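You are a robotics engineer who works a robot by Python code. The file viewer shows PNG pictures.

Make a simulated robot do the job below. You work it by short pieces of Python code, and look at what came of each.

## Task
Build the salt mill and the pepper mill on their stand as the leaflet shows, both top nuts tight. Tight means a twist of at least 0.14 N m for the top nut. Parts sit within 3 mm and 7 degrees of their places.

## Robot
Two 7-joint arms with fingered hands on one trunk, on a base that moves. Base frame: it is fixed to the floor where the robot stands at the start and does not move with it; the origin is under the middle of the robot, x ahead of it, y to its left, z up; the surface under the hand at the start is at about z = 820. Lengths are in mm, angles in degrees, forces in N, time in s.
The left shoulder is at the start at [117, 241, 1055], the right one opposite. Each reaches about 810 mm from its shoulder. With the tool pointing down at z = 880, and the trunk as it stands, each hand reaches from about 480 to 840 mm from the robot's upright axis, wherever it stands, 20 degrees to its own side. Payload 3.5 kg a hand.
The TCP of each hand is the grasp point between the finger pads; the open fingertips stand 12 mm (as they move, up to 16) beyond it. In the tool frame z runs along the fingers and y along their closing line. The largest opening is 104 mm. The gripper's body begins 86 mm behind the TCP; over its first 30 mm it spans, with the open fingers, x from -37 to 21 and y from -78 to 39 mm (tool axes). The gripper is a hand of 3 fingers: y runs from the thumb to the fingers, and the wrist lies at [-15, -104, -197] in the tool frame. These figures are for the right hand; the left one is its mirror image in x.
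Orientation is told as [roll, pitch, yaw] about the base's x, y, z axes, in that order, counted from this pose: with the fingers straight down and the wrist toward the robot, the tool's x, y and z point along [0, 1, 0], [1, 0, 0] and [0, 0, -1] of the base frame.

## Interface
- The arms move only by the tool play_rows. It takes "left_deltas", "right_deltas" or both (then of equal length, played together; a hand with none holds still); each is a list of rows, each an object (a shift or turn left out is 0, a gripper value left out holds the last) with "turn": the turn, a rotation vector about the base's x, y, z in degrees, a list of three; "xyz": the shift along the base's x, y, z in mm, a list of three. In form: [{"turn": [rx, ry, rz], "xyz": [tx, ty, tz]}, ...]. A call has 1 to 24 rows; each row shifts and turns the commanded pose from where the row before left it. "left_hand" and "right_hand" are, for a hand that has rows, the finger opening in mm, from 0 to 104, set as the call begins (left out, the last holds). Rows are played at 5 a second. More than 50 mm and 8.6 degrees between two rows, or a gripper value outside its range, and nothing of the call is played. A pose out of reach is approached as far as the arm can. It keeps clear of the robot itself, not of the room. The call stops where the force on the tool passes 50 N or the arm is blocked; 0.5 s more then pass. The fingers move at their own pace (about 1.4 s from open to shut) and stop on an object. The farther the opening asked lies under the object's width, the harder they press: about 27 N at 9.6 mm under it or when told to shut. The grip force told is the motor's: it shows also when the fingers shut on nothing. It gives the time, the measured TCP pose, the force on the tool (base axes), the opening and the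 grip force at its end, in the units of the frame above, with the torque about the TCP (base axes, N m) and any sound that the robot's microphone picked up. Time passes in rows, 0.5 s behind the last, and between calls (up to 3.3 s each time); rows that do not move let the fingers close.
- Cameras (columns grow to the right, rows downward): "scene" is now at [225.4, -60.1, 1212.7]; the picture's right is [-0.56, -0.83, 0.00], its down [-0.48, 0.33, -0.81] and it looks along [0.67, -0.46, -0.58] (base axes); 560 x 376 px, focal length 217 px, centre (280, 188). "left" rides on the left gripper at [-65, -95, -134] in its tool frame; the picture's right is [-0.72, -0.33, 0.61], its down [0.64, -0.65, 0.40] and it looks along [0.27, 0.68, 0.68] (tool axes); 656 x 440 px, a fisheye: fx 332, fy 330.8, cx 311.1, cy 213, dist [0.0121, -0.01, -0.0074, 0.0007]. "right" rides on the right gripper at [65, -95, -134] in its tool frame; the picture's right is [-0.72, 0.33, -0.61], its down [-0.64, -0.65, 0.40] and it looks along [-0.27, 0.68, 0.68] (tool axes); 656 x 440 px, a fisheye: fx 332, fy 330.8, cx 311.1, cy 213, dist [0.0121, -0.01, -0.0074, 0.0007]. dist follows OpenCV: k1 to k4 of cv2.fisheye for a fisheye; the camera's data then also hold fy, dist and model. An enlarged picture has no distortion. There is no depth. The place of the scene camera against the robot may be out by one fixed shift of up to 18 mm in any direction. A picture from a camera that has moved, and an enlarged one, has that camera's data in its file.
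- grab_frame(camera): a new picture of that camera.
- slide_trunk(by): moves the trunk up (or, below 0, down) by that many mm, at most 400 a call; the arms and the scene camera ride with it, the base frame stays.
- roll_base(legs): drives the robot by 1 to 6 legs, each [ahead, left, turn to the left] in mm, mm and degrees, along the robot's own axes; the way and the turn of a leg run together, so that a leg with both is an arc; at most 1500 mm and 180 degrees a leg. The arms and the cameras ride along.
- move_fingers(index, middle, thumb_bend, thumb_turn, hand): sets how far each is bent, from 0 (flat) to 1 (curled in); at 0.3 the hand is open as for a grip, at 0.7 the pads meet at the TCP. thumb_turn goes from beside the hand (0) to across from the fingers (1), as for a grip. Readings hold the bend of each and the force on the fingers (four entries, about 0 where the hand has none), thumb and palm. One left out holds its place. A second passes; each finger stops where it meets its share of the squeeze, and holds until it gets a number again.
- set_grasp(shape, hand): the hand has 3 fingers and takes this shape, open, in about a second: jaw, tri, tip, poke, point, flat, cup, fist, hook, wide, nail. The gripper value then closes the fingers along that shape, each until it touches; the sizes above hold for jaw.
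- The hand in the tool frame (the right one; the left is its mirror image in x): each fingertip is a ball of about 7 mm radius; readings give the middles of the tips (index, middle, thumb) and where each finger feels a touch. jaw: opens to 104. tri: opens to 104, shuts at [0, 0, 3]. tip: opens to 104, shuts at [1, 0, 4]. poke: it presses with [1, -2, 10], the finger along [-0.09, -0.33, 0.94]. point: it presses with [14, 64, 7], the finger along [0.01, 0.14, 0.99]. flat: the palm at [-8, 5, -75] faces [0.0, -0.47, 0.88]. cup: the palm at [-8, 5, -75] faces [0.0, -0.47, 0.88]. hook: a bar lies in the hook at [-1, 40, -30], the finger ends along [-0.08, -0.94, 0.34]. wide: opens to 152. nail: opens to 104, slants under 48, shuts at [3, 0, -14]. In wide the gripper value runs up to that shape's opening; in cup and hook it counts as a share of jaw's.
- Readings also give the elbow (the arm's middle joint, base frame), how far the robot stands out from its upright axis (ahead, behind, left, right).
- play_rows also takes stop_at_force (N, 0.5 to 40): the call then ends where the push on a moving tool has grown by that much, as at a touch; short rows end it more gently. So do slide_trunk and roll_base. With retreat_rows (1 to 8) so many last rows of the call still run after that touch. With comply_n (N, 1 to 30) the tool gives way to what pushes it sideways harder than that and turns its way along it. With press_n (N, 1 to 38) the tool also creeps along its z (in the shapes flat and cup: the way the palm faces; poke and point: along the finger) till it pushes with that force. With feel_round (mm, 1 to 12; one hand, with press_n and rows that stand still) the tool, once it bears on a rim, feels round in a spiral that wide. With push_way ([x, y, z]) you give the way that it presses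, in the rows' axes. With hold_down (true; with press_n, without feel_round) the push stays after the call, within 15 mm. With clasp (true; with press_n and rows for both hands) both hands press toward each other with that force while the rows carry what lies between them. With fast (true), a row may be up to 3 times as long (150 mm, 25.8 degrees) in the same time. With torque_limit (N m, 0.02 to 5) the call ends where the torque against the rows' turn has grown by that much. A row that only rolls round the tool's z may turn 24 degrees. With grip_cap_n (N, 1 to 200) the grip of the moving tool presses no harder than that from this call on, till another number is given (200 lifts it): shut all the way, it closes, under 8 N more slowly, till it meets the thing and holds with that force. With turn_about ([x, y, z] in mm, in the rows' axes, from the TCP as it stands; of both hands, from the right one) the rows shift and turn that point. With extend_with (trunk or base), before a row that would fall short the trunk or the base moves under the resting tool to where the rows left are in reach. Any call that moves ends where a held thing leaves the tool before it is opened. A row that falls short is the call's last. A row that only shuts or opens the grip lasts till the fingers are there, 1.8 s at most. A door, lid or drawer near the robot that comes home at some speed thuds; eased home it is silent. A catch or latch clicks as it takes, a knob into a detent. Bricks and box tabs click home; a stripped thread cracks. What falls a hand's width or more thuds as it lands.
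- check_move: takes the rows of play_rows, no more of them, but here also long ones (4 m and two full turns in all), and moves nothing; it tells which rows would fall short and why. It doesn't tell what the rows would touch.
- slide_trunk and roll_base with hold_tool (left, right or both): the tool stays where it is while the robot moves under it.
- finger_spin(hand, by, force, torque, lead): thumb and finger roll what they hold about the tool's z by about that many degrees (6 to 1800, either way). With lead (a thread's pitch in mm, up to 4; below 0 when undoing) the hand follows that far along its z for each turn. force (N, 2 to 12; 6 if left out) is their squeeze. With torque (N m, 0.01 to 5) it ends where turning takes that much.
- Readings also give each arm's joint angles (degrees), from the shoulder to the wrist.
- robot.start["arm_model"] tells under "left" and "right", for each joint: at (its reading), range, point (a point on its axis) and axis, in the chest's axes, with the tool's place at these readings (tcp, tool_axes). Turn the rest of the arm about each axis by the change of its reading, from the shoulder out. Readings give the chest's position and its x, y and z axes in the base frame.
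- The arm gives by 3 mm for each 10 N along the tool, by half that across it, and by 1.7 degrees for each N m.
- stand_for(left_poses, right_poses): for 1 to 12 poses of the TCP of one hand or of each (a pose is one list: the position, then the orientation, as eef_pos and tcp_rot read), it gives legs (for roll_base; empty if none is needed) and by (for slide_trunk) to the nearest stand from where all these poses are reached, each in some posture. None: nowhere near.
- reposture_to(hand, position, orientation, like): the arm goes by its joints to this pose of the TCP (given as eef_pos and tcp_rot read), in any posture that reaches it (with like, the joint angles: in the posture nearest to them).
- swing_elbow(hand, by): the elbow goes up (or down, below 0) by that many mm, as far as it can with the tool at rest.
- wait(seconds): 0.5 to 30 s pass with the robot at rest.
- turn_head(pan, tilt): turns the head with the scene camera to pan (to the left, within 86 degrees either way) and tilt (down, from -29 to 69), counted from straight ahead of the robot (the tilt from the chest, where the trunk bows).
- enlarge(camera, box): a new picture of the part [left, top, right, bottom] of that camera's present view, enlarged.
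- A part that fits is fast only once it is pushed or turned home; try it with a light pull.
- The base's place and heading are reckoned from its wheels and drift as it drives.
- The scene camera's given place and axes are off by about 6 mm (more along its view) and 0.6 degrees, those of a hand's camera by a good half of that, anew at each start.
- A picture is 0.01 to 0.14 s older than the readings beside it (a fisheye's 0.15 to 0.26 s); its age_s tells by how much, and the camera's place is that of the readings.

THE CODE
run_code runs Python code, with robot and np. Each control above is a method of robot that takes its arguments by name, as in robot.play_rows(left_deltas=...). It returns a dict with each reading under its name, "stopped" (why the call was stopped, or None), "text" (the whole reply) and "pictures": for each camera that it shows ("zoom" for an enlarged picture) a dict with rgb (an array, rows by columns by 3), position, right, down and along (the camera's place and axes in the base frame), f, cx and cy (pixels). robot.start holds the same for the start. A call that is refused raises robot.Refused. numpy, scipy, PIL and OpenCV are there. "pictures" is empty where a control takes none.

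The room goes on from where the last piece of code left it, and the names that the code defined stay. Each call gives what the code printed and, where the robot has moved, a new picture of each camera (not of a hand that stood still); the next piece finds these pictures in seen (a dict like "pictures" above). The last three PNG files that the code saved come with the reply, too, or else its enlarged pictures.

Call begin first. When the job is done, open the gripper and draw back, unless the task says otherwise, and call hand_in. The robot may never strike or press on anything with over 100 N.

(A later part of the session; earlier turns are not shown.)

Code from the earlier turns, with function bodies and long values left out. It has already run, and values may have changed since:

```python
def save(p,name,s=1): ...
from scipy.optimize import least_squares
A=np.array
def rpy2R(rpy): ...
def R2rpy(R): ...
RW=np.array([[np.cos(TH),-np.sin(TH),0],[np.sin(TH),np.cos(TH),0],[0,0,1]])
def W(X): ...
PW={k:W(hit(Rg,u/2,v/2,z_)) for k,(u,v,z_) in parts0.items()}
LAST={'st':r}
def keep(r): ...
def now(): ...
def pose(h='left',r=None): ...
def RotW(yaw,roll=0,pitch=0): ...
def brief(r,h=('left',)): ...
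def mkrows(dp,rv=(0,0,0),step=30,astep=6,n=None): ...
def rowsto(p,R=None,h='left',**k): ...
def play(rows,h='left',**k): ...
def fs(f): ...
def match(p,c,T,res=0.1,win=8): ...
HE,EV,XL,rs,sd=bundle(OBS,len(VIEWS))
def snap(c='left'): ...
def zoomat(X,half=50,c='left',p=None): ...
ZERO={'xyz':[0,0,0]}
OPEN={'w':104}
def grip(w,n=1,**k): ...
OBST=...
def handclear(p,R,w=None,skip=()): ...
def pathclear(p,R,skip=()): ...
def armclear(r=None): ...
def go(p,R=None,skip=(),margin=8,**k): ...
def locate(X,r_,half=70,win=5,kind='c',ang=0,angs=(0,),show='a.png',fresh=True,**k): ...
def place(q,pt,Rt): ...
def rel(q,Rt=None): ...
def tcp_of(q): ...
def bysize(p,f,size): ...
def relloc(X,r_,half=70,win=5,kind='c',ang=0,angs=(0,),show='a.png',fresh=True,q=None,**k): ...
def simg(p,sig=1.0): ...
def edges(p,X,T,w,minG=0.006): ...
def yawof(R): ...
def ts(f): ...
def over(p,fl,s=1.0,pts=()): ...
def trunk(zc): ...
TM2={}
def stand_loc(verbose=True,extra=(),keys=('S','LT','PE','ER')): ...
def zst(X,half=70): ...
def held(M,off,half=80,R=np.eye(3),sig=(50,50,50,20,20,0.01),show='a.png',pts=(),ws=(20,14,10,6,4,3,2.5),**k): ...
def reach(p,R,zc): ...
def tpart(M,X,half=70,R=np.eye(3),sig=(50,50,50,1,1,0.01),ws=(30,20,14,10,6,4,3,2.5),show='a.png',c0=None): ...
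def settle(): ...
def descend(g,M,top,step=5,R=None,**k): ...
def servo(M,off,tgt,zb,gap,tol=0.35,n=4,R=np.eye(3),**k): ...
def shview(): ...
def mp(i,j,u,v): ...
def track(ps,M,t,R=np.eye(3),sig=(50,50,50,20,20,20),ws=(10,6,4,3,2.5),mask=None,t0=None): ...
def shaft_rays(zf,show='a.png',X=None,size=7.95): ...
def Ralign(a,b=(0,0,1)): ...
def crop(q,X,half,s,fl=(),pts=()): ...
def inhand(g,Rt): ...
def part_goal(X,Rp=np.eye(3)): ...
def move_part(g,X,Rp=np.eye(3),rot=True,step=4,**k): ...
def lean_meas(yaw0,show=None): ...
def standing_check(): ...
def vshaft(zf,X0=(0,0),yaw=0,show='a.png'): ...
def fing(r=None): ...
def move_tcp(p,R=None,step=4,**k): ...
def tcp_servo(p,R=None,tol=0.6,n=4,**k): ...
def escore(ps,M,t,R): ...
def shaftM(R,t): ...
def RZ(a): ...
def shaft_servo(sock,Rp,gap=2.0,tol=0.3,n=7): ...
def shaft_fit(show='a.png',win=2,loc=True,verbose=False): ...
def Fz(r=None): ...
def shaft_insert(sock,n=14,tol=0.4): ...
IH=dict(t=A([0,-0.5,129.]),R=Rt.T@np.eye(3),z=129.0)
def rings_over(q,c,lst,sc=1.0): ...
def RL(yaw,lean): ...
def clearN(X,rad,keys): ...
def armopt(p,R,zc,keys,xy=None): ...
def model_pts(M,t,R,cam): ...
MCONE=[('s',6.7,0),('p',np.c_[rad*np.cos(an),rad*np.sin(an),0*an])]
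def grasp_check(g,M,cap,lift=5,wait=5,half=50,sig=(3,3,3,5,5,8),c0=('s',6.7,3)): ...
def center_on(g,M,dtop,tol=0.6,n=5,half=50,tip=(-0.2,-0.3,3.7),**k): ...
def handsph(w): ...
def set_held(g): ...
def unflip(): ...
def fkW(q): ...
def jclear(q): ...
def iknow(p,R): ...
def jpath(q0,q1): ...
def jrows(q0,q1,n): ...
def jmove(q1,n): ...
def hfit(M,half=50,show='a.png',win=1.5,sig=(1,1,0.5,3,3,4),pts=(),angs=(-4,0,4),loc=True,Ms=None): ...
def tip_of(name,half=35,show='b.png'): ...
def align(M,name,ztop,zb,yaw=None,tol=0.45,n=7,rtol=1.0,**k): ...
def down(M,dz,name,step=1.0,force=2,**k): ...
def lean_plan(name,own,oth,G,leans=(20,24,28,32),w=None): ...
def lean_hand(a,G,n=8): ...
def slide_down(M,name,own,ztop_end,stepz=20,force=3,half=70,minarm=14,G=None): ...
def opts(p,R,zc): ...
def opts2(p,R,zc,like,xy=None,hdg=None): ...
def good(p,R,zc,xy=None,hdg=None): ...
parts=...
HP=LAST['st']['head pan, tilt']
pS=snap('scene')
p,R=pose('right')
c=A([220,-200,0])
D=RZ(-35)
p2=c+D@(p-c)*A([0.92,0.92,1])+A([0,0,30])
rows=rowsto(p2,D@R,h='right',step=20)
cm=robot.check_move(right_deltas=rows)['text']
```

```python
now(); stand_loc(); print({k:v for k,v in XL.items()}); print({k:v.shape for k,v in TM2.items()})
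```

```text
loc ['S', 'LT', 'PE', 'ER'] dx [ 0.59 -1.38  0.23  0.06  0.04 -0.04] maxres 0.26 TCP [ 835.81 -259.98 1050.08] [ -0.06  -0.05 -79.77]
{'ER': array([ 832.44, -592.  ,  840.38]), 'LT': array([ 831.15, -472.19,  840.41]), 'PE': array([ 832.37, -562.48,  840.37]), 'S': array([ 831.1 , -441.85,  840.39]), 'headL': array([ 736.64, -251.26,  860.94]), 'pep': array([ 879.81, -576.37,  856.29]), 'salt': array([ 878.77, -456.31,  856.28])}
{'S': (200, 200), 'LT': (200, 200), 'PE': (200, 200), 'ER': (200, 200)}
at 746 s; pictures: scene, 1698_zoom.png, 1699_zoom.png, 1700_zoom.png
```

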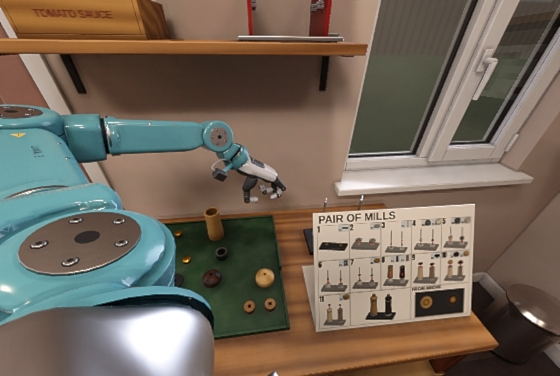

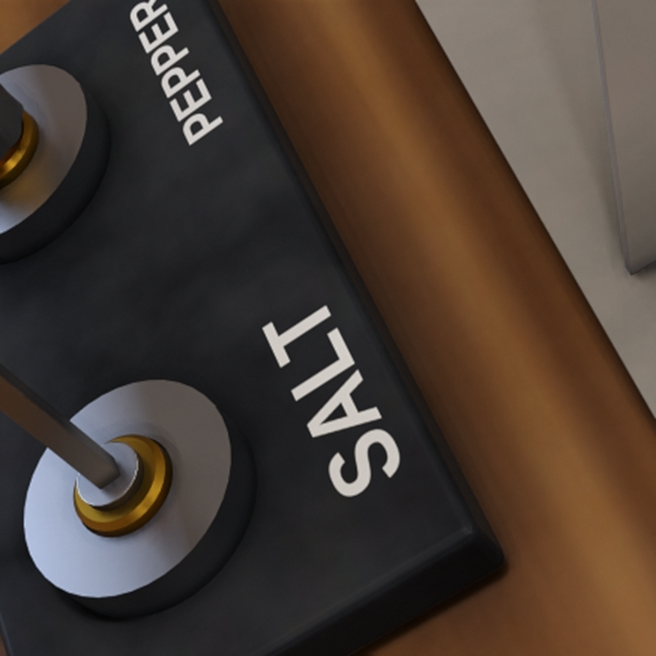

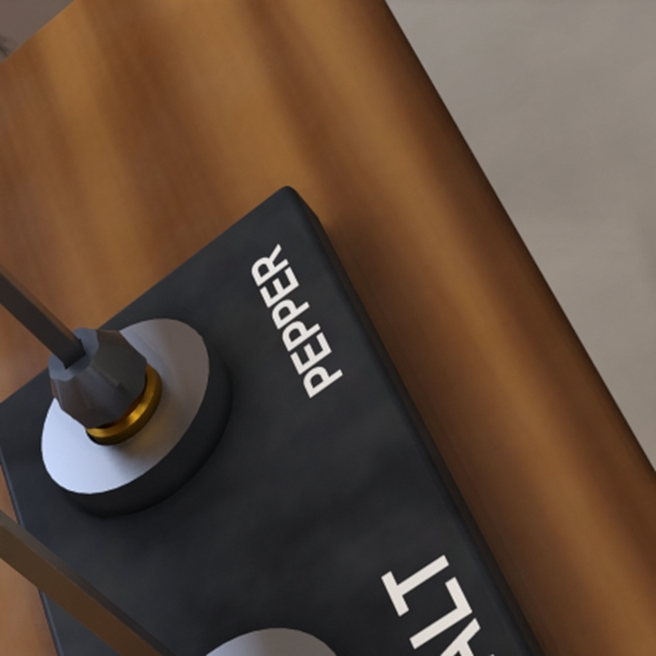

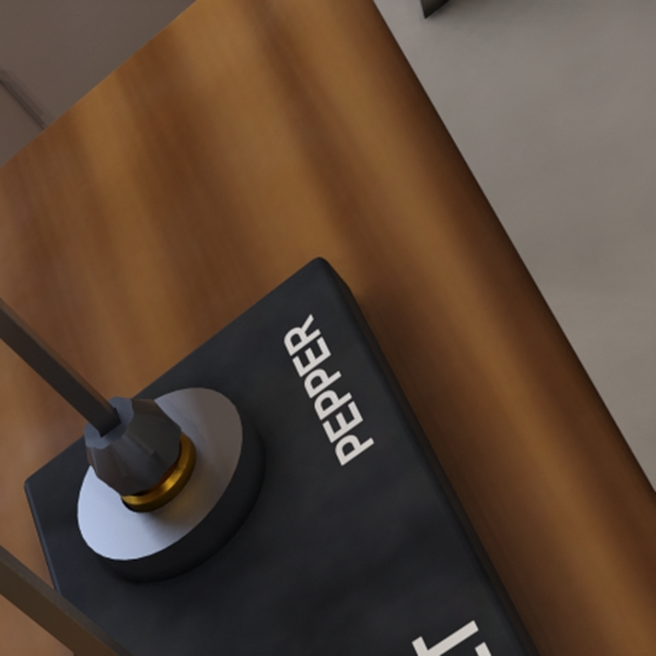

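```python
DR={'R':np.eye(3),'t':np.zeros(3)}   # base-frame: corrected = R@raw+t
def keep(r):
    if 'left_eef_pos' in r:
        if not r.get('_fixed'):
            Rc,tc=DR['R'],DR['t']; r['_fixed']=True
            for h in ('left','right'):
                r[h+'_eef_pos']=Rc@A(r[h+'_eef_pos'])+tc; r[h+'_elbow']=Rc@A(r[h+'_elbow'])+tc
                r[h+'_tcp_rot']=R2rpy(Rc@rpy2R(r[h+'_tcp_rot'])); r[h+'_force']=Rc@A(r[h+'_force'])
            r['chest position']=Rc@A(r['chest position'])+tc; r['chest axes']=A(r['chest axes'])@Rc.T
            x,y,hd=r['robot x, y, heading']; pb=Rc@A([x,y,0])+tc; r['robot x, y, heading']=[pb[0],pb[1],hd+yawof(Rc)]
        LAST['st']=r
    return r
def toW(p):
    q=dict(p); q['position']=W(DR['R']@A(p['position'])+DR['t'])
    for k in ('right','down','along'): q[k]=W(DR['R']@A(p[k]))
    return q
def B(X): return DR['R'].T@RW@np.array(X,float)
def repost(p,R,h='left',like=None):
    k=dict(hand=h,position=[float(x) for x in DR['R'].T@(RW@A(p,float)-DR['t'])],orientation=[float(x) for x in R2rpy(DR['R'].T@RW@R)])
    if like is not None: k['like']=[float(x) for x in like]
    return keep(robot.reposture_to(**k))
def basepose():
    x,y,hd=LAST['st']['robot x, y, heading']; return W([x,y,0]),hd+25
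def drift(Dw,tw):
    """apply a W-frame correction X -> Dw@X+tw to all later readings"""
    Db=RW@Dw@RW.T; DR['R'],DR['t']=Db@DR['R'],Db@DR['t']+RW@tw
def relocate(win=14,apply=True,keys=('S','LT','PE','ER')):
    p=snap(); ob=[]
    for k in keys:
        q=zoomat(XL[k],55)
        if q is None: continue
        X,mx=match(q,XL[k],TM2[k],win=win)
        if mx>0.88: ob.append((k,X,XL[k]))
    if len(ob)<2: print('relocate: only',[o[0] for o in ob]); return False
    c,hd=basepose(); P=A([o[1] for o in ob]); Q=A([o[2] for o in ob])
    def res(x): return np.r_[(((P-c)@RZ(x[2]).T+c+A([x[0],x[1],0]))-Q)[:,:2].ravel()/0.4,x/A([3,3,0.7])]
    x=least_squares(res,np.zeros(3)).x; print('relocate',[o[0] for o in ob],'seen-true',(P-Q).mean(0),'fix',x)
    if apply: D=RZ(x[2]); drift(D,c-D@c+A([x[0],x[1],0])); now()
    return True
def turn_base(hdg,xy=(220,-200)):
    c,hd=basepose(); d=RZ(-hd)@(A([*xy,0])-c); d=d if np.linalg.norm(d)>6 else d*0
    r=keep(robot.roll_base(legs=[[float(d[0]),float(d[1]),float(hdg-hd)]])); print('base',basepose(),r['stopped']); return r
print(yawof(RZ(10)))
now(); relocate(apply=False); print(basepose())
r=turn_base(-17); brief(r,('left','right'))
```

```text
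9.999999999999998
relocate ['S', 'LT', 'PE', 'ER'] seen-true [1.57 1.56 0.  ] fix [-1.19 -0.83 -0.07]
(array([ 220.19, -200.09,    0.  ]), np.float64(-61.7))
base (array([ 224.47, -202.18,    0.  ]), np.float64(-17.0)) None
t 749.1 stopped None
left W [ 699.79  188.06 1050.  ] [ -0.1  -0.1 -35. ] F [-0.65  0.69  0.5 ] T [-0.01, 0.0, 0.02] w 35.0 gf 0.0 elb [ 352.19  316.38 1301.2 ] q [78.6, 110.0, -85.7, 110.5, 106.6, -43.5, -25.3]
right W [ 299.73 -604.68  861.3 ] [ 0.2 -0.2 27.7] F [-0.36 -0.17  0.  ] T [-0.03, 0.01, 0.03] w 103.6 gf 0.0 elb [  73.59 -723.81 1290.7 ] q [57.4, 102.2, -118.1, 126.1, 19.3, 0.1, 26.2]
at 749 s; pictures: scene, right, left, 1705_zoom.png, 1706_zoom.png, 1707_zoom.png
```

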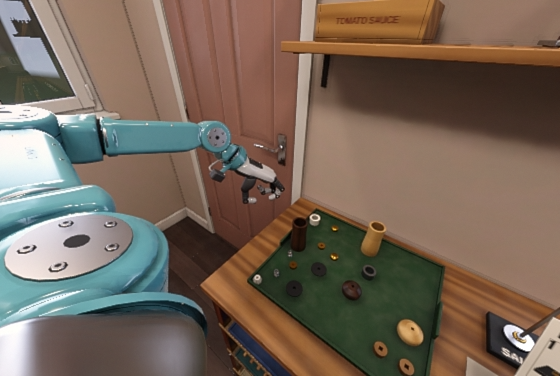

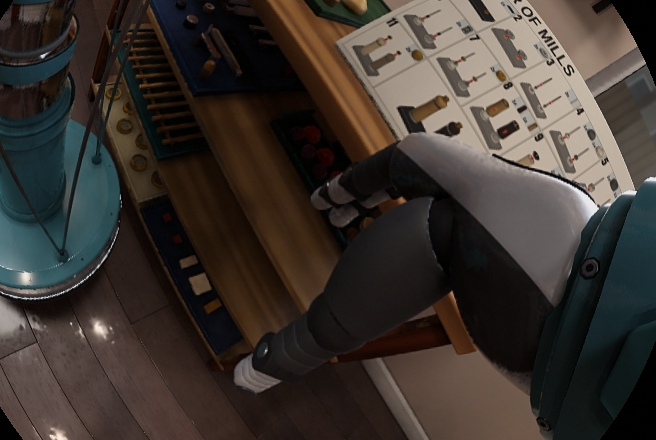

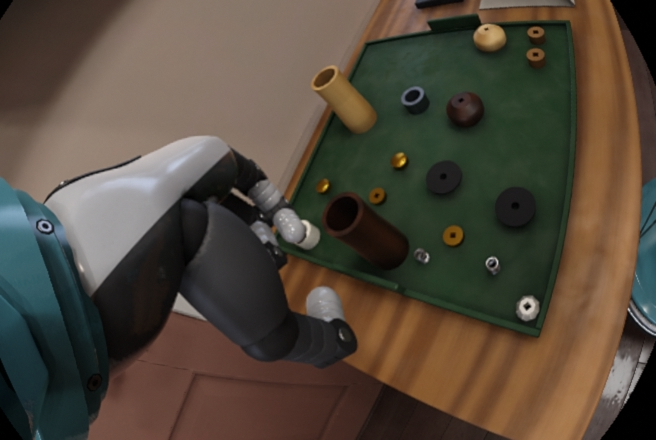

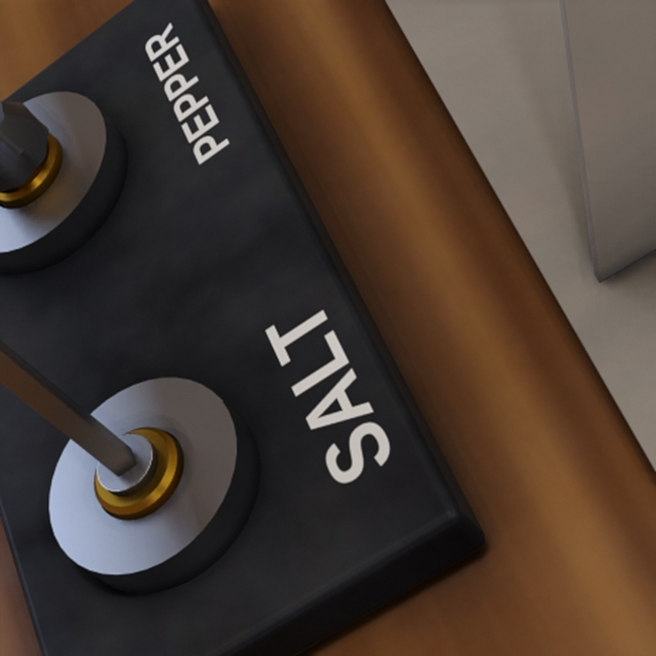

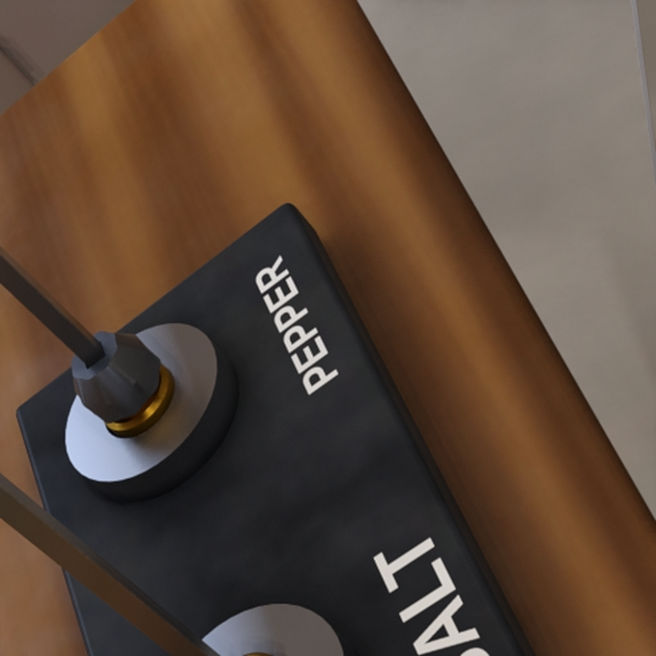

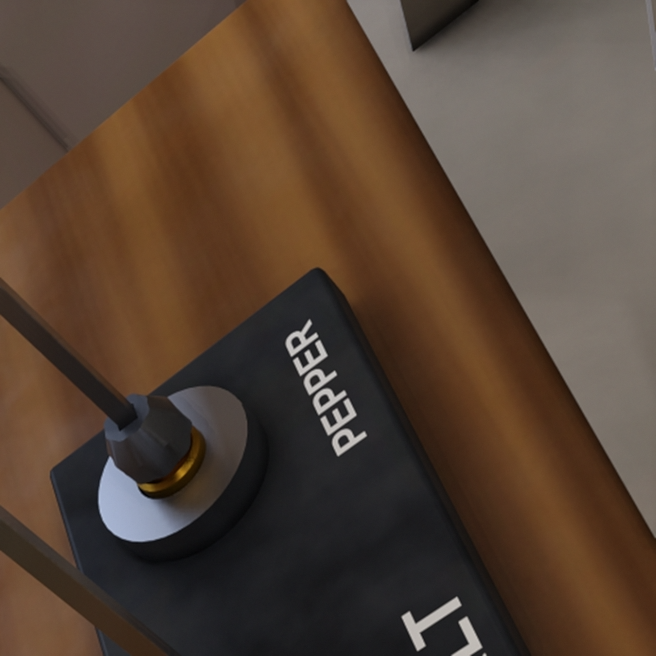

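```python
for zc in (1200,1240,1280,1330):
    print(zc,[(y,good((615,140,846),RotW(y),zc)[0],good((621,88,825),RotW(y),zc)[0]) for y in (-100,-90,-80,-70,-60)])
r=keep(robot.set_grasp(shape='tip',hand='left')); OPEN['shape']='tip'; r=grip(30,5)
r=go((630,140,980),RotW(-85),step=15); brief(r)
r=trunk(1230); brief(r)
r=go((622,135,900),RotW(-88),step=10); settle(); brief(LAST['st']); fing()
g=tpart(MCONE,PW['coneW'],half=60,R=RZ(-36.2),c0=('s',6.7,10,(-6,0,6)))
```

```text
1200 [(-100, 35, 34), (-90, 35, 31), (-80, 33, 24), (-70, 27, 18), (-60, 25, 16)]
1240 [(-100, 28, 36), (-90, 31, -99), (-80, 28, 18), (-70, 20, 10), (-60, 17, 3)]
1280 [(-100, 31, 43), (-90, 21, 28), (-80, 17, 20), (-70, 15, 8), (-60, 7, -4)]
1330 [(-100, 47, 52), (-90, 33, 38), (-80, 23, 26), (-70, 10, 15), (-60, 6, 3)]
t 754.8 stopped None
left W [628.73 140.03 978.5 ] [  0.2   0.  -85.2] F [-0.3   0.41  0.9 ] T [0.01, 0.03, 0.02] w 32.5 gf 0.1 elb [ 387.99  313.66 1282.8 ] q [81.0, 103.1, -99.6, 107.2, 126.3, -56.4, -83.3]
t 756.2 stopped None
left W [628.89 139.45 980.2 ] [  0.1   0.  -85.1] F [-0.19 -0.31  0.  ] T [0.04, 0.04, 0.0] w 32.5 gf 0.1 elb [ 368.78  312.75 1239.3 ] q [85.7, 108.2, -92.8, 111.5, 125.4, -64.4, -77.6]
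t 759.0 stopped None
left W [622.   137.89 900.6 ] [  0.    0.  -88.1] F [-0.05 -0.13  0.  ] T [0.01, -0.03, -0.04] w 32.5 gf 0.0 elb [ 398.6  308.9 1231.5] q [81.2, 102.5, -104.3, 107.1, 127.7, -53.1, -89.9]
w 32.5 gf 0.0 [[-0.7, 21.7, 3.9], [9.1, -4.0, -48.0], [-0.1, -23.4, 3.4]] [0.1, 0.0, 0.0, 0.1, 0.0, 0.0] F [-0.05 -0.13  0.  ]
t [-10.2    4.67 -55.99] axis-lean(u,v) [-0.04  0.33] yaw -36.2 inl 0.98 rms 0.25 sd [0.15 0.23 0.49 0.45 0.42 0.01] W [613.02 142.54 844.4 ]
at 759 s; pictures: scene, right, left, a.png
```

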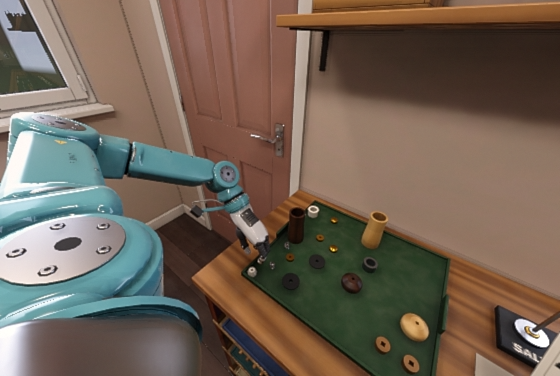

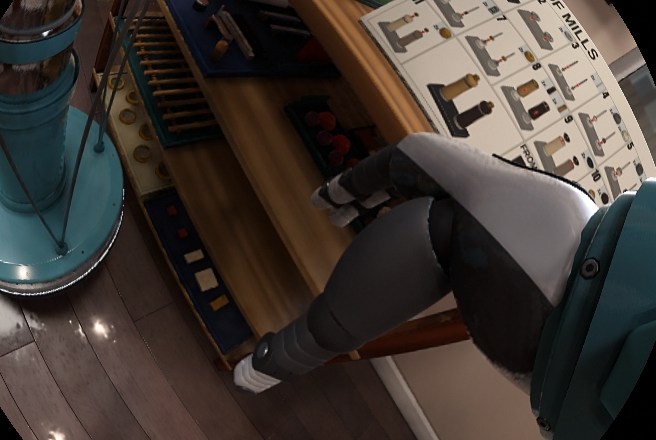

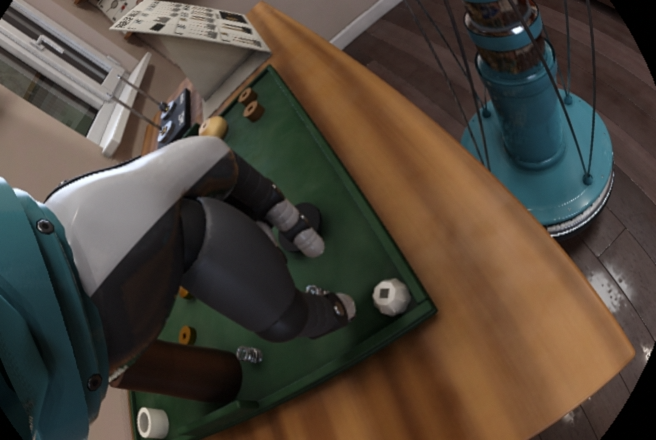

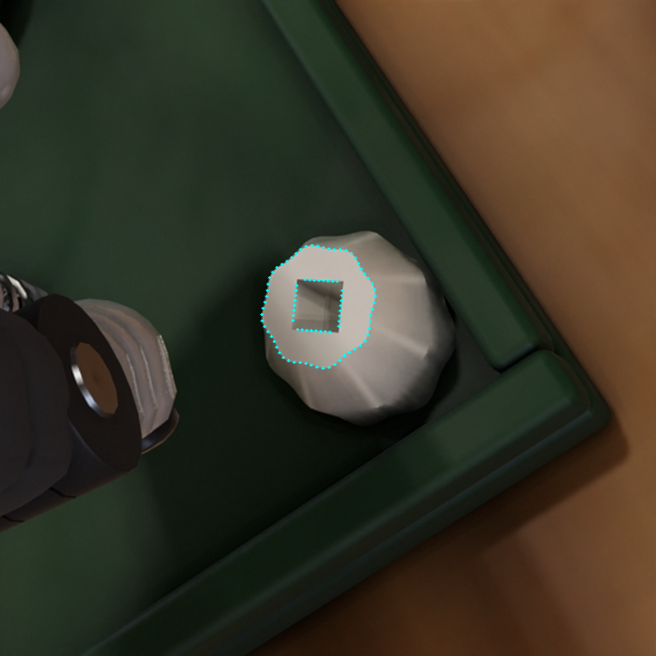

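```python
g=center_on(g,MCONE,1.8,tol=0.8,n=6,half=60,tip=(-0.4,-0.85,3.65),sig=(50,50,50,1,1,3)); fing(); brief(LAST['st'])
```

```text
off [ -9.78   3.84 -54.14]
!! stopped in row 16 (left hand): the force on the tool changed by as much as was asked; the commanded pose now lies on the row's line, as far along as the tool got []
t [-1.01  2.26 -4.15] axis-lean(u,v) [-0.13  0.32] yaw -35.8 inl 0.83 rms 0.30 sd [0.17 0.24 0.35 0.3  0.29 0.42] W [613.21 141.91 844.39]
  off [-0.59  1.43 -2.3 ]
!! stopped in row 2 (left hand): the force on the tool changed by as much as was asked; the commanded pose now lies on the row's line, as far along as the tool got []
t [-0.69  1.93 -3.67] axis-lean(u,v) [-0.12  0.22] yaw -35.7 inl 0.87 rms 0.28 sd [0.17 0.24 0.35 0.3  0.28 0.4 ] W [613.21 142.   844.76]
  off [-0.26  1.1  -1.82]
!! stopped in row 2 (left hand): the force on the tool changed by as much as was asked; the commanded pose now lies on the row's line, as far along as the tool got []
t [-1.28  1.53 -3.51] axis-lean(u,v) [-0.12  0.18] yaw -35.8 inl 0.88 rms 0.29 sd [0.16 0.23 0.34 0.29 0.27 0.4 ] W [612.95 142.24 844.53]
  off [-0.86  0.7  -1.65]
!! stopped in row 2 (left hand): the force on the tool changed by as much as was asked; the commanded pose now lies on the row's line, as far along as the tool got []
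t [-0.75  1.43 -3.33] axis-lean(u,v) [-0.16  0.1 ] yaw -35.8 inl 0.88 rms 0.29 sd [0.16 0.23 0.34 0.29 0.28 0.4 ] W [612.83 142.15 844.5 ]
  off [-0.33  0.6  -1.48]
t [-0.74  1.76 -3.64] axis-lean(u,v) [0.06 0.17] yaw -35.9 inl 0.86 rms 0.27 sd [0.16 0.23 0.34 0.29 0.28 0.4 ] W [613.24 141.76 844.67]
  off [-0.31  0.93 -1.79]
w 30.8 gf 0.1 [[-0.7, 21.7, 3.9], [9.1, -4.0, -48.0], [0.0, -23.4, 2.6]] [0.0, 0.0, 0.0, 0.0, 3.5, 0.1] F [-0.84  0.38  3.4 ]
t 770.6 stopped None
left W [611.77 141.61 848.4 ] [ -0.1   0.  -88.1] F [-0.84  0.38  3.4 ] T [0.09, -0.07, 0.02] w 30.8 gf 0.1 elb [ 421.5  303.8 1222.4] q [77.8, 98.0, -111.8, 102.8, 132.9, -44.8, -99.3]
at 771 s; pictures: scene, left, a.png
```

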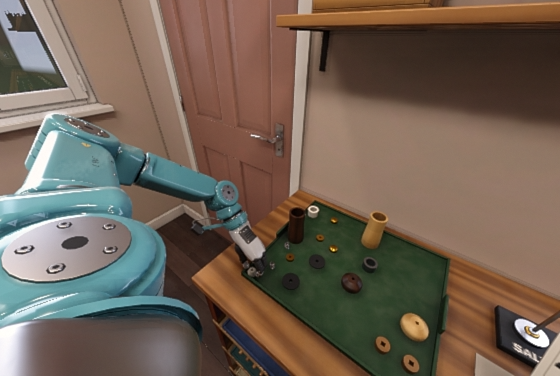

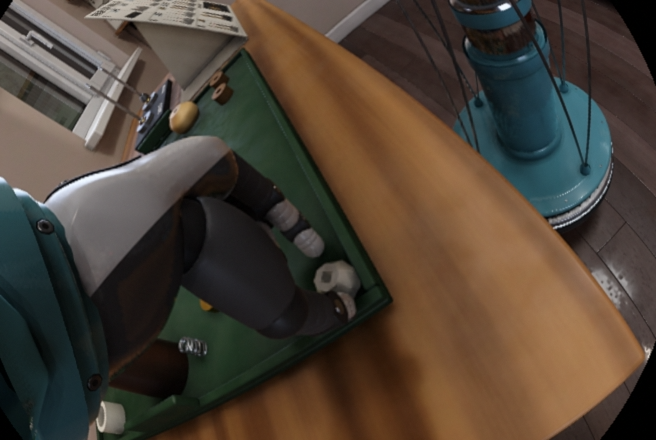

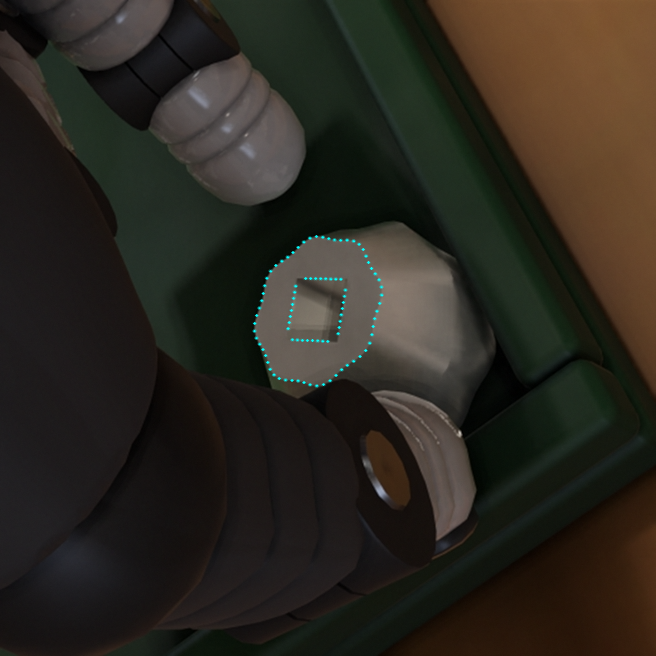

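```python
r=play(mkrows((0,0.6,1.6),step=0.8)); settle(); fing()
r=grip(0,1,grip_cap_n=2.5)
for k in range(8):
    r=settle()
    if r['left_gripper_force']>2.2: break
fing()
g=tpart(MCONE,g['W'],half=60,R=g['R'],sig=(3,3,3,5,5,8),c0=('s',6.7,3),show='b.png')
r=play(mkrows((3,-16,0),step=1.0),stop_at_force=4); settle(); fing()
g=tpart(MCONE,tcp_of(snap())[0]+g['t'],half=60,R=g['R'],sig=(3,3,3,5,5,8),c0=('s',6.7,4,(-10,-5,0,5,10)))
```

```text
w 31.5 gf 0.1 [[-0.7, 21.7, 3.9], [9.1, -4.0, -48.0], [0.0, -23.4, 2.6]] [0.0, 0.1, 0.0, 0.0, 0.0, 0.0] F [0.1  0.49 0.1 ]
w 11.1 gf 2.6 [[-0.3, 12.5, 4.5], [9.3, -3.5, -51.7], [0.0, -13.6, 3.2]] [3.1, 0.1, 0.1, 0.1, 3.3, 0.0] F [-0.07 -1.03  1.1 ]
t [ 1.12 -0.45 -1.02] axis-lean(u,v) [ 0.01 -7.4 ] yaw -38.4 inl 0.24 rms 0.38 sd [0.4  0.58 0.83 1.   0.55 0.82] W [613.81 141.29 848.02]
w 11.0 gf 2.5 [[-0.3, 12.5, 4.5], [8.6, -3.7, -51.8], [0.0, -13.6, 3.2]] [3.1, 0.0, 0.0, 0.1, 3.9, 0.0] F [-1.37  0.57  2.6 ]
t [ 0.49  0.42 -0.01] axis-lean(u,v) [ 3.96 -1.44] yaw -51.1 inl 0.22 rms 0.36 sd [0.41 0.57 0.82 0.85 0.74 0.94] W [617.89 127.22 848.81]
at 779 s; pictures: scene, left, b.png, a.png
```

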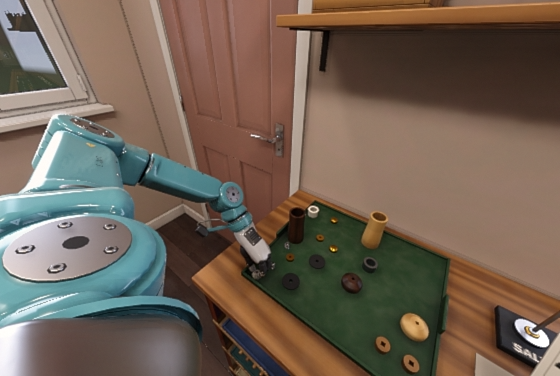

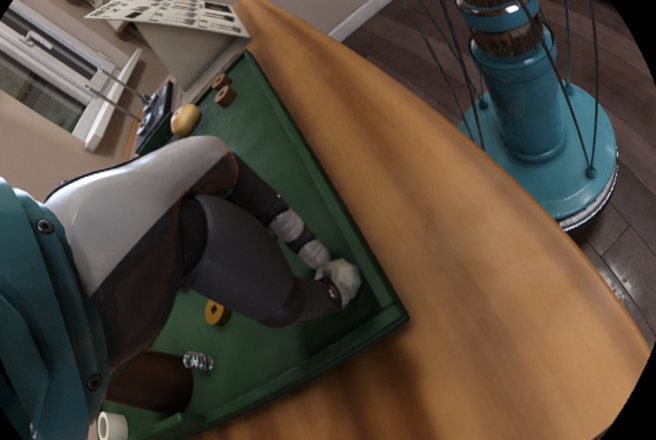

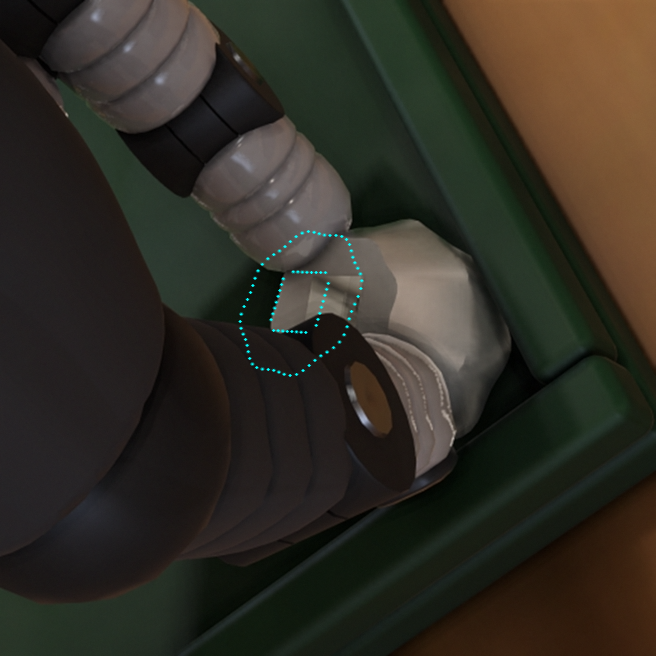

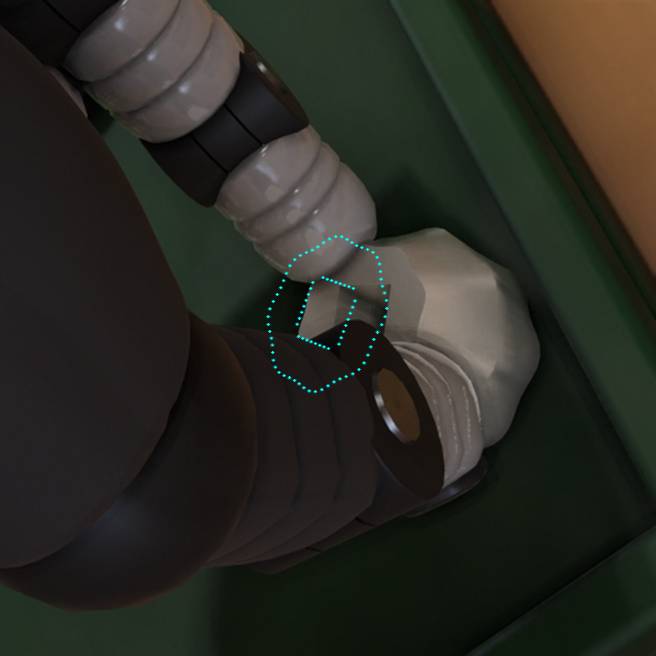

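```python
r=play(mkrows((3,-36,0.3),step=1.5),stop_at_force=4); settle(); fing(); save(zoomat(pose()[0]-A([0,0,8]),60),'b.png')
r=grip(30,4); r=play(mkrows((0,0,35),step=5)); settle()
p=pose()[0]
g=tpart(MCONE,(p[0],p[1]+0.8,844.4),half=70,R=RZ(-36),sig=(50,50,50,1,1,10),c0=('s',6.7,6,(-24,-16,-8,0,8,16,24)))
```

```text
w 11.0 gf 3.0 [[-0.3, 12.5, 4.5], [8.6, -3.7, -51.8], [0.0, -13.6, 3.2]] [3.0, 0.0, 0.0, 0.1, 4.1, 0.0] F [0.34 1.15 3.4 ]
t [ -0.7    1.92 -38.29] axis-lean(u,v) [-0.    0.28] yaw -33.2 inl 0.89 rms 0.18 sd [0.22 0.32 0.59 0.48 0.44 0.52] W [618.87  90.07 844.95]
at 790 s; pictures: scene, left, b.png, a.png
```

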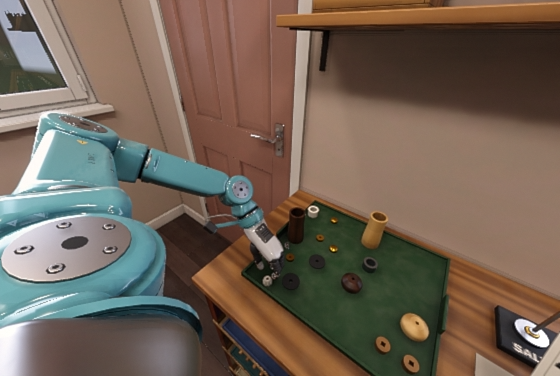

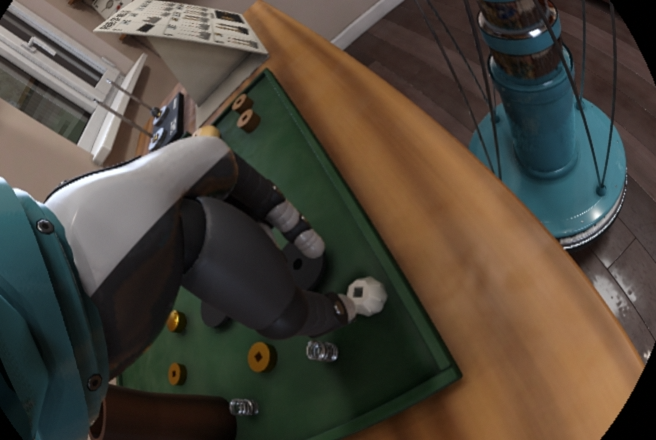

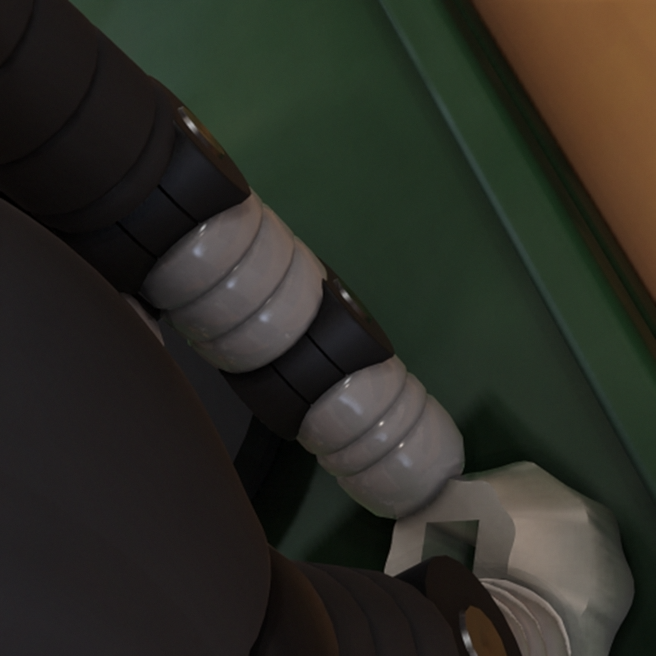

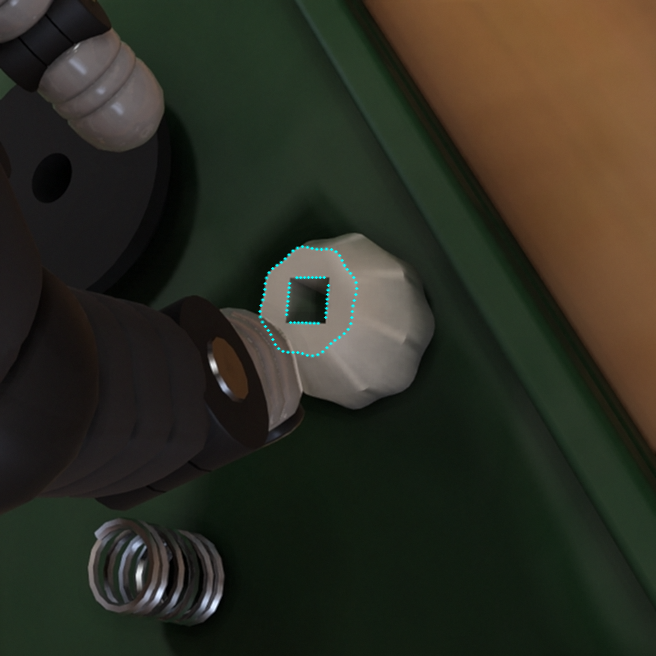

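```python
PW['coneW']=g['W']; OBST['coneW']=(*g['W'][:2],12.5,845)
r=keep(robot.set_grasp(shape='nail',hand='left')); OPEN['shape']='nail'; r=grip(36,6,grip_cap_n=5); settle(); fing()
r=go((620.5,90,865),RotW(-90),step=5,skip=('coneW',),margin=3); settle()
g=tpart(MCONE,g['W'],half=60,R=g['R'],sig=(50,50,50,1,1,10),c0=('s',6.7,4))
ft=A(LAST['st']['left_fingertips']); tipc=(ft[0]+ft[2])/2; print(tipc, handclear(A([620.7,90,821]),RotW(-90),skip=('coneW',)))
g=center_on(g,MCONE,4.0,tol=0.6,n=6,half=60,tip=(-1.8,-0.5,-14.3),sig=(50,50,50,1,1,3)); fing(); brief(LAST['st'])
```

```text
w 35.6 gf 0.0 [[-1.7, 25.2, -14.1], [9.1, -4.3, -47.2], [-1.9, -25.5, -14.7]] [0.0, 0.1, 0.1, 0.1, 0.0, 0.0] F [ 0.48 -0.55  0.2 ]
t [ -2.1    0.42 -21.44] axis-lean(u,v) [-0.    0.17] yaw -33.2 inl 0.93 rms 0.21 sd [0.16 0.26 0.42 0.35 0.32 0.4 ] W [619.59  91.05 844.32]
[ -1.8   -0.15 -14.4 ] (np.float64(8.060426149670057), 'disc1')
  off [ -0.31  -0.13 -39.74]
t [-1.91  1.17 18.6 ] axis-lean(u,v) [ 0.16 -0.03] yaw -33.4 inl 0.89 rms 0.28 sd [0.16 0.25 0.31 0.26 0.23 0.39] W [617.93  91.92 845.48]
  off [-0.13  0.63  0.3 ]
t [-1.96  1.16 18.64] axis-lean(u,v) [ 0.17 -0.08] yaw -33.3 inl 0.90 rms 0.30 sd [0.16 0.26 0.31 0.26 0.23 0.39] W [617.94  92.06 845.52]
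  off [-0.18  0.63  0.34]
t [-1.21  0.16 18.44] axis-lean(u,v) [0.14 0.05] yaw -33.2 inl 0.85 rms 0.29 sd [0.16 0.26 0.31 0.26 0.23 0.4 ] W [618.9   89.76 844.02]
  off [ 0.57 -0.37  0.14]
t [-1.25  0.2  17.49] axis-lean(u,v) [ 0.13 -0.09] yaw -33.3 inl 0.88 rms 0.26 sd [0.16 0.24 0.3  0.26 0.22 0.38] W [618.41  91.13 844.61]
  off [ 0.52 -0.32 -0.82]
t [-2.6   0.71 17.93] axis-lean(u,v) [ 0.11 -0.07] yaw -33.3 inl 0.91 rms 0.27 sd [0.16 0.25 0.31 0.25 0.23 0.38] W [618.62  91.03 844.61]
  off [-0.81  0.17 -0.37]
w 35.6 gf 0.1 [[-1.7, 25.2, -14.1], [9.1, -4.3, -47.2], [-1.9, -25.5, -14.7]] [0.1, 0.0, 0.0, 0.0, 0.1, 0.0] F [-0.5  -0.34  0.5 ]
t 804.8 stopped None
left W [621.48  90.97 825.9 ] [ -0.1  -0.1 -89.9] F [-0.5  -0.34  0.5 ] T [-0.01, -0.04, 0.01] w 35.6 gf 0.1 elb [ 453.05  295.78 1212.1 ] q [73.0, 90.4, -109.6, 104.9, 130.0, -37.5, -93.8]
at 805 s; pictures: scene, left, a.png
```

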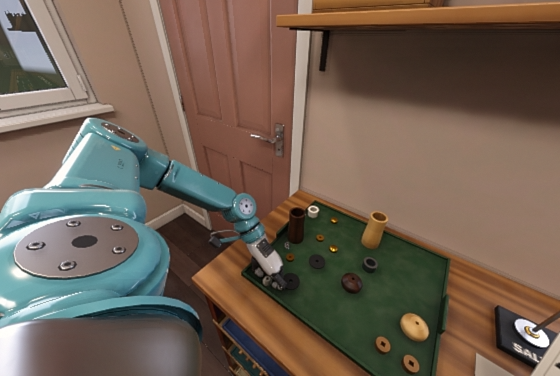

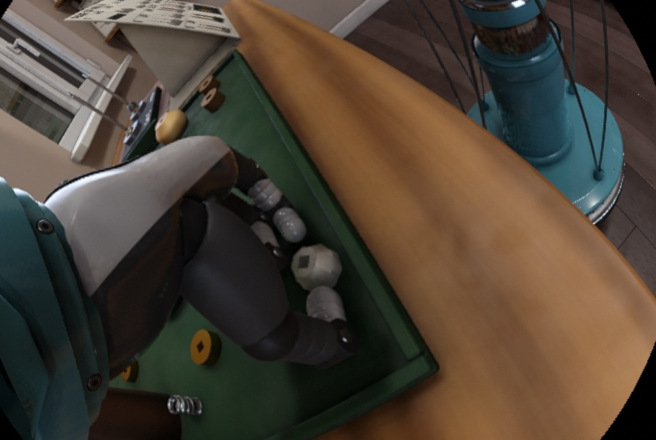

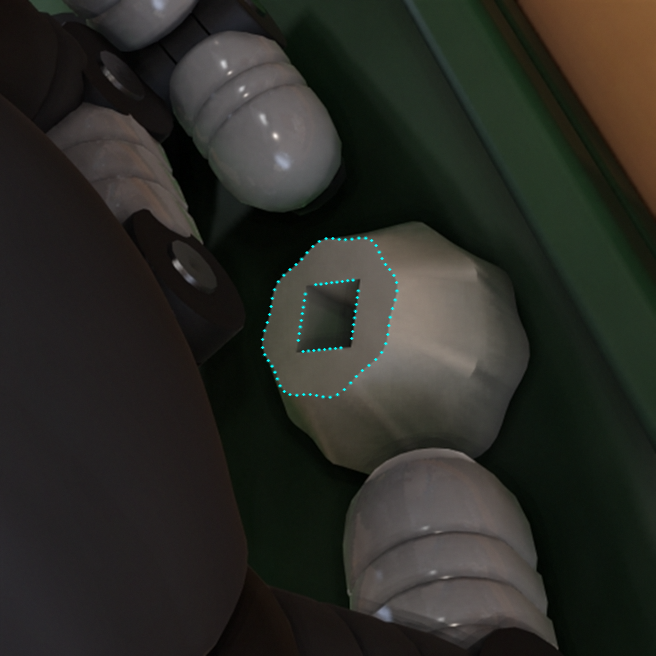

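```python
r=play(mkrows((-0.5,0,-8),step=0.7),stop_at_force=2); print(pose()[0],Fz())
r=keep(robot.play_rows(left_deltas=[ZERO]*3,press_n=3)); print(pose()[0],Fz())
r=keep(robot.play_rows(left_deltas=[ZERO]*6,left_hand=0.0,grip_cap_n=5,press_n=3)); fing()
for k in range(8):
    if LAST['st']['left_gripper_force']>4.4: break
    settle()
fing(); OPEN['w']=LAST['st']['left_grip_width']+3
r=play(mkrows((0,0,12),step=3)); settle(); fing()
g=tpart(MCONE,tcp_of(snap())[0]+A([-1.8,0,22.5]),half=60,R=g['R'],sig=(3,3,3,5,5,8),c0=('s',6.7,3,(-6,0,6)),show='b.png')
keep(robot.wait(seconds=4)); fing()
g=tpart(MCONE,tcp_of(snap())[0]+g['t'],half=60,R=g['R'],sig=(3,3,3,5,5,8),ws=(10,6,4,3,2.5))
```

```text
!! stopped in row 10 (left hand): the force on the tool changed by as much as was asked; the commanded pose now lies on the row's line, as far along as the tool got []
[622.48  89.78 820.9 ] [ 0.08 -0.18  1.2 ]
[622.52  89.69 820.9 ] [-0.8   0.29  2.9 ]
w 19.7 gf 4.7 [[-3.0, 17.3, -13.8], [8.9, -4.2, -55.8], [-1.8, -18.1, -14.9]] [7.5, 0.0, 0.1, 0.0, 6.8, 0.1] F [-0.37  1.04  4.2 ]
w 19.7 gf 4.7 [[-3.0, 17.3, -13.8], [8.9, -4.2, -55.8], [-1.8, -18.1, -14.9]] [7.5, 0.0, 0.1, 0.0, 6.8, 0.1] F [-0.37  1.04  4.2 ]
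w 19.0 gf 4.6 [[-3.3, 17.2, -13.4], [9.1, -2.7, -56.7], [-1.8, -18.1, -14.9]] [4.8, 0.0, 0.1, 0.1, 4.7, 0.1] F [ 0.67 -0.02  0.3 ]
t [-3.82  0.44 23.31] axis-lean(u,v) [-0.09 -1.48] yaw -33.7 inl 0.80 rms 0.28 sd [0.17 0.28 0.33 0.25 0.24 0.4 ] W [617.56  91.22 856.06]
w 19.5 gf 5.1 [[-2.2, 16.8, -14.2], [9.1, -2.7, -56.7], [-1.8, -18.1, -14.9]] [6.5, 0.0, 0.0, 0.0, 6.3, 0.1] F [ 0.1   0.27 -0.3 ]
t [-3.86  0.7  23.49] axis-lean(u,v) [ 0.14 -0.12] yaw -34.0 inl 0.81 rms 0.28 sd [0.18 0.29 0.34 0.25 0.25 0.39] W [617.41  91.43 856.24]
at 816 s; pictures: scene, left, b.png, a.png
```

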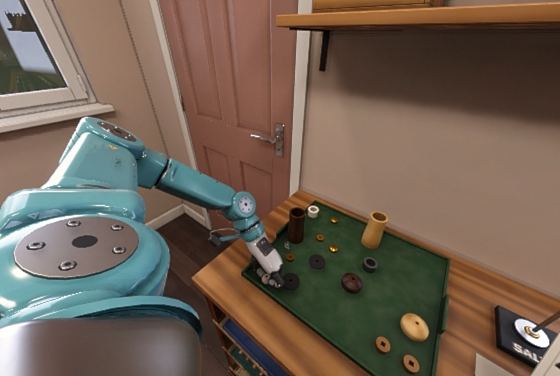

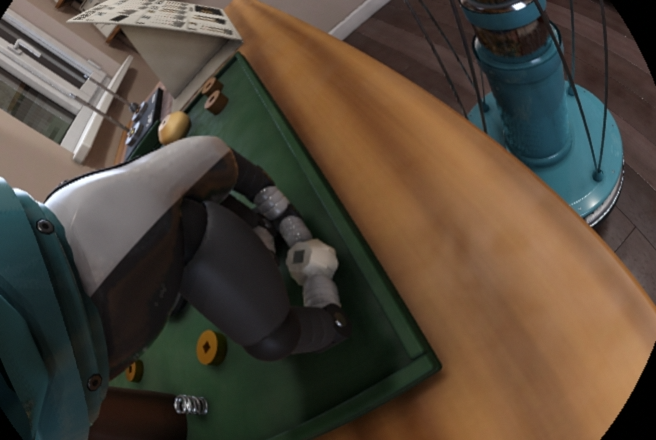

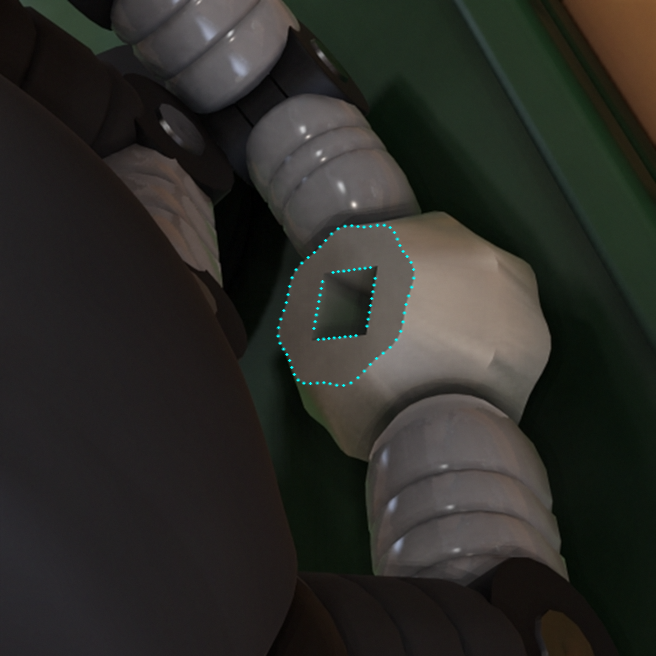

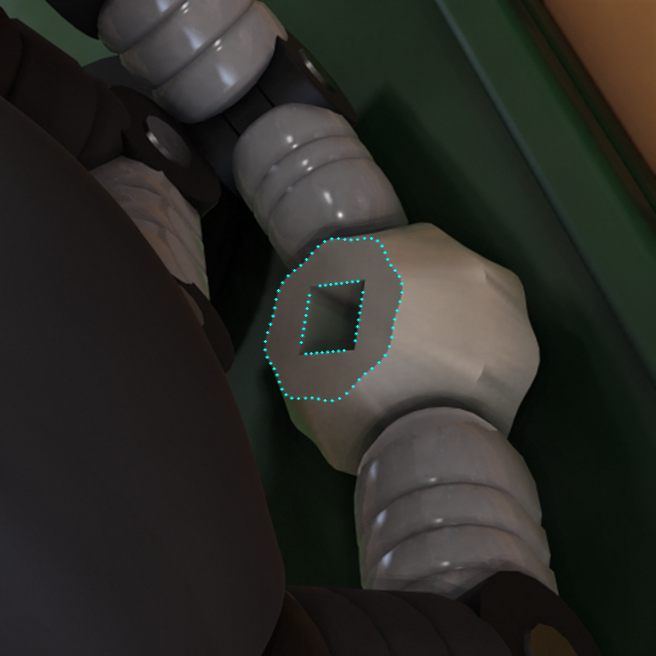

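```python
for k in range(2):
    keep(robot.wait(seconds=8)); fing()
    g=tpart(MCONE,tcp_of(snap())[0]+g['t'],half=60,R=g['R'],sig=(3,3,3,5,5,8),ws=(10,6,4,3,2.5))
set_held(g); OBST.pop('coneW'); print(IH)
```

```text
w 19.6 gf 4.9 [[-2.2, 16.8, -14.2], [9.1, -2.7, -56.7], [-1.8, -18.1, -14.9]] [5.3, 0.0, 0.0, 0.0, 5.3, 0.1] F [ 0.24  0.44 -0.1 ]
t [-3.65  0.62 23.48] axis-lean(u,v) [-0.11  0.1 ] yaw -32.9 inl 0.81 rms 0.30 sd [0.18 0.29 0.33 0.25 0.25 0.4 ] W [617.62  91.35 856.23]
w 19.1 gf 4.8 [[-2.2, 16.8, -14.2], [9.1, -2.7, -56.7], [-1.8, -18.1, -14.9]] [4.9, 0.0, 0.0, 0.0, 4.9, 0.0] F [-0.22  0.01 -1.  ]
t [-3.59  0.62 23.44] axis-lean(u,v) [-0.32 -0.87] yaw -35.3 inl 0.78 rms 0.27 sd [0.18 0.29 0.34 0.26 0.24 0.4 ] W [617.68  91.34 856.18]
{'t': array([ -3.61,  -0.56, -23.43]), 'R': array([[ 0.81,  0.58, -0.01],
       [ 0.58, -0.81,  0.02],
       [ 0.01, -0.02, -1.  ]])}
at 832 s; pictures: scene, a.png
```

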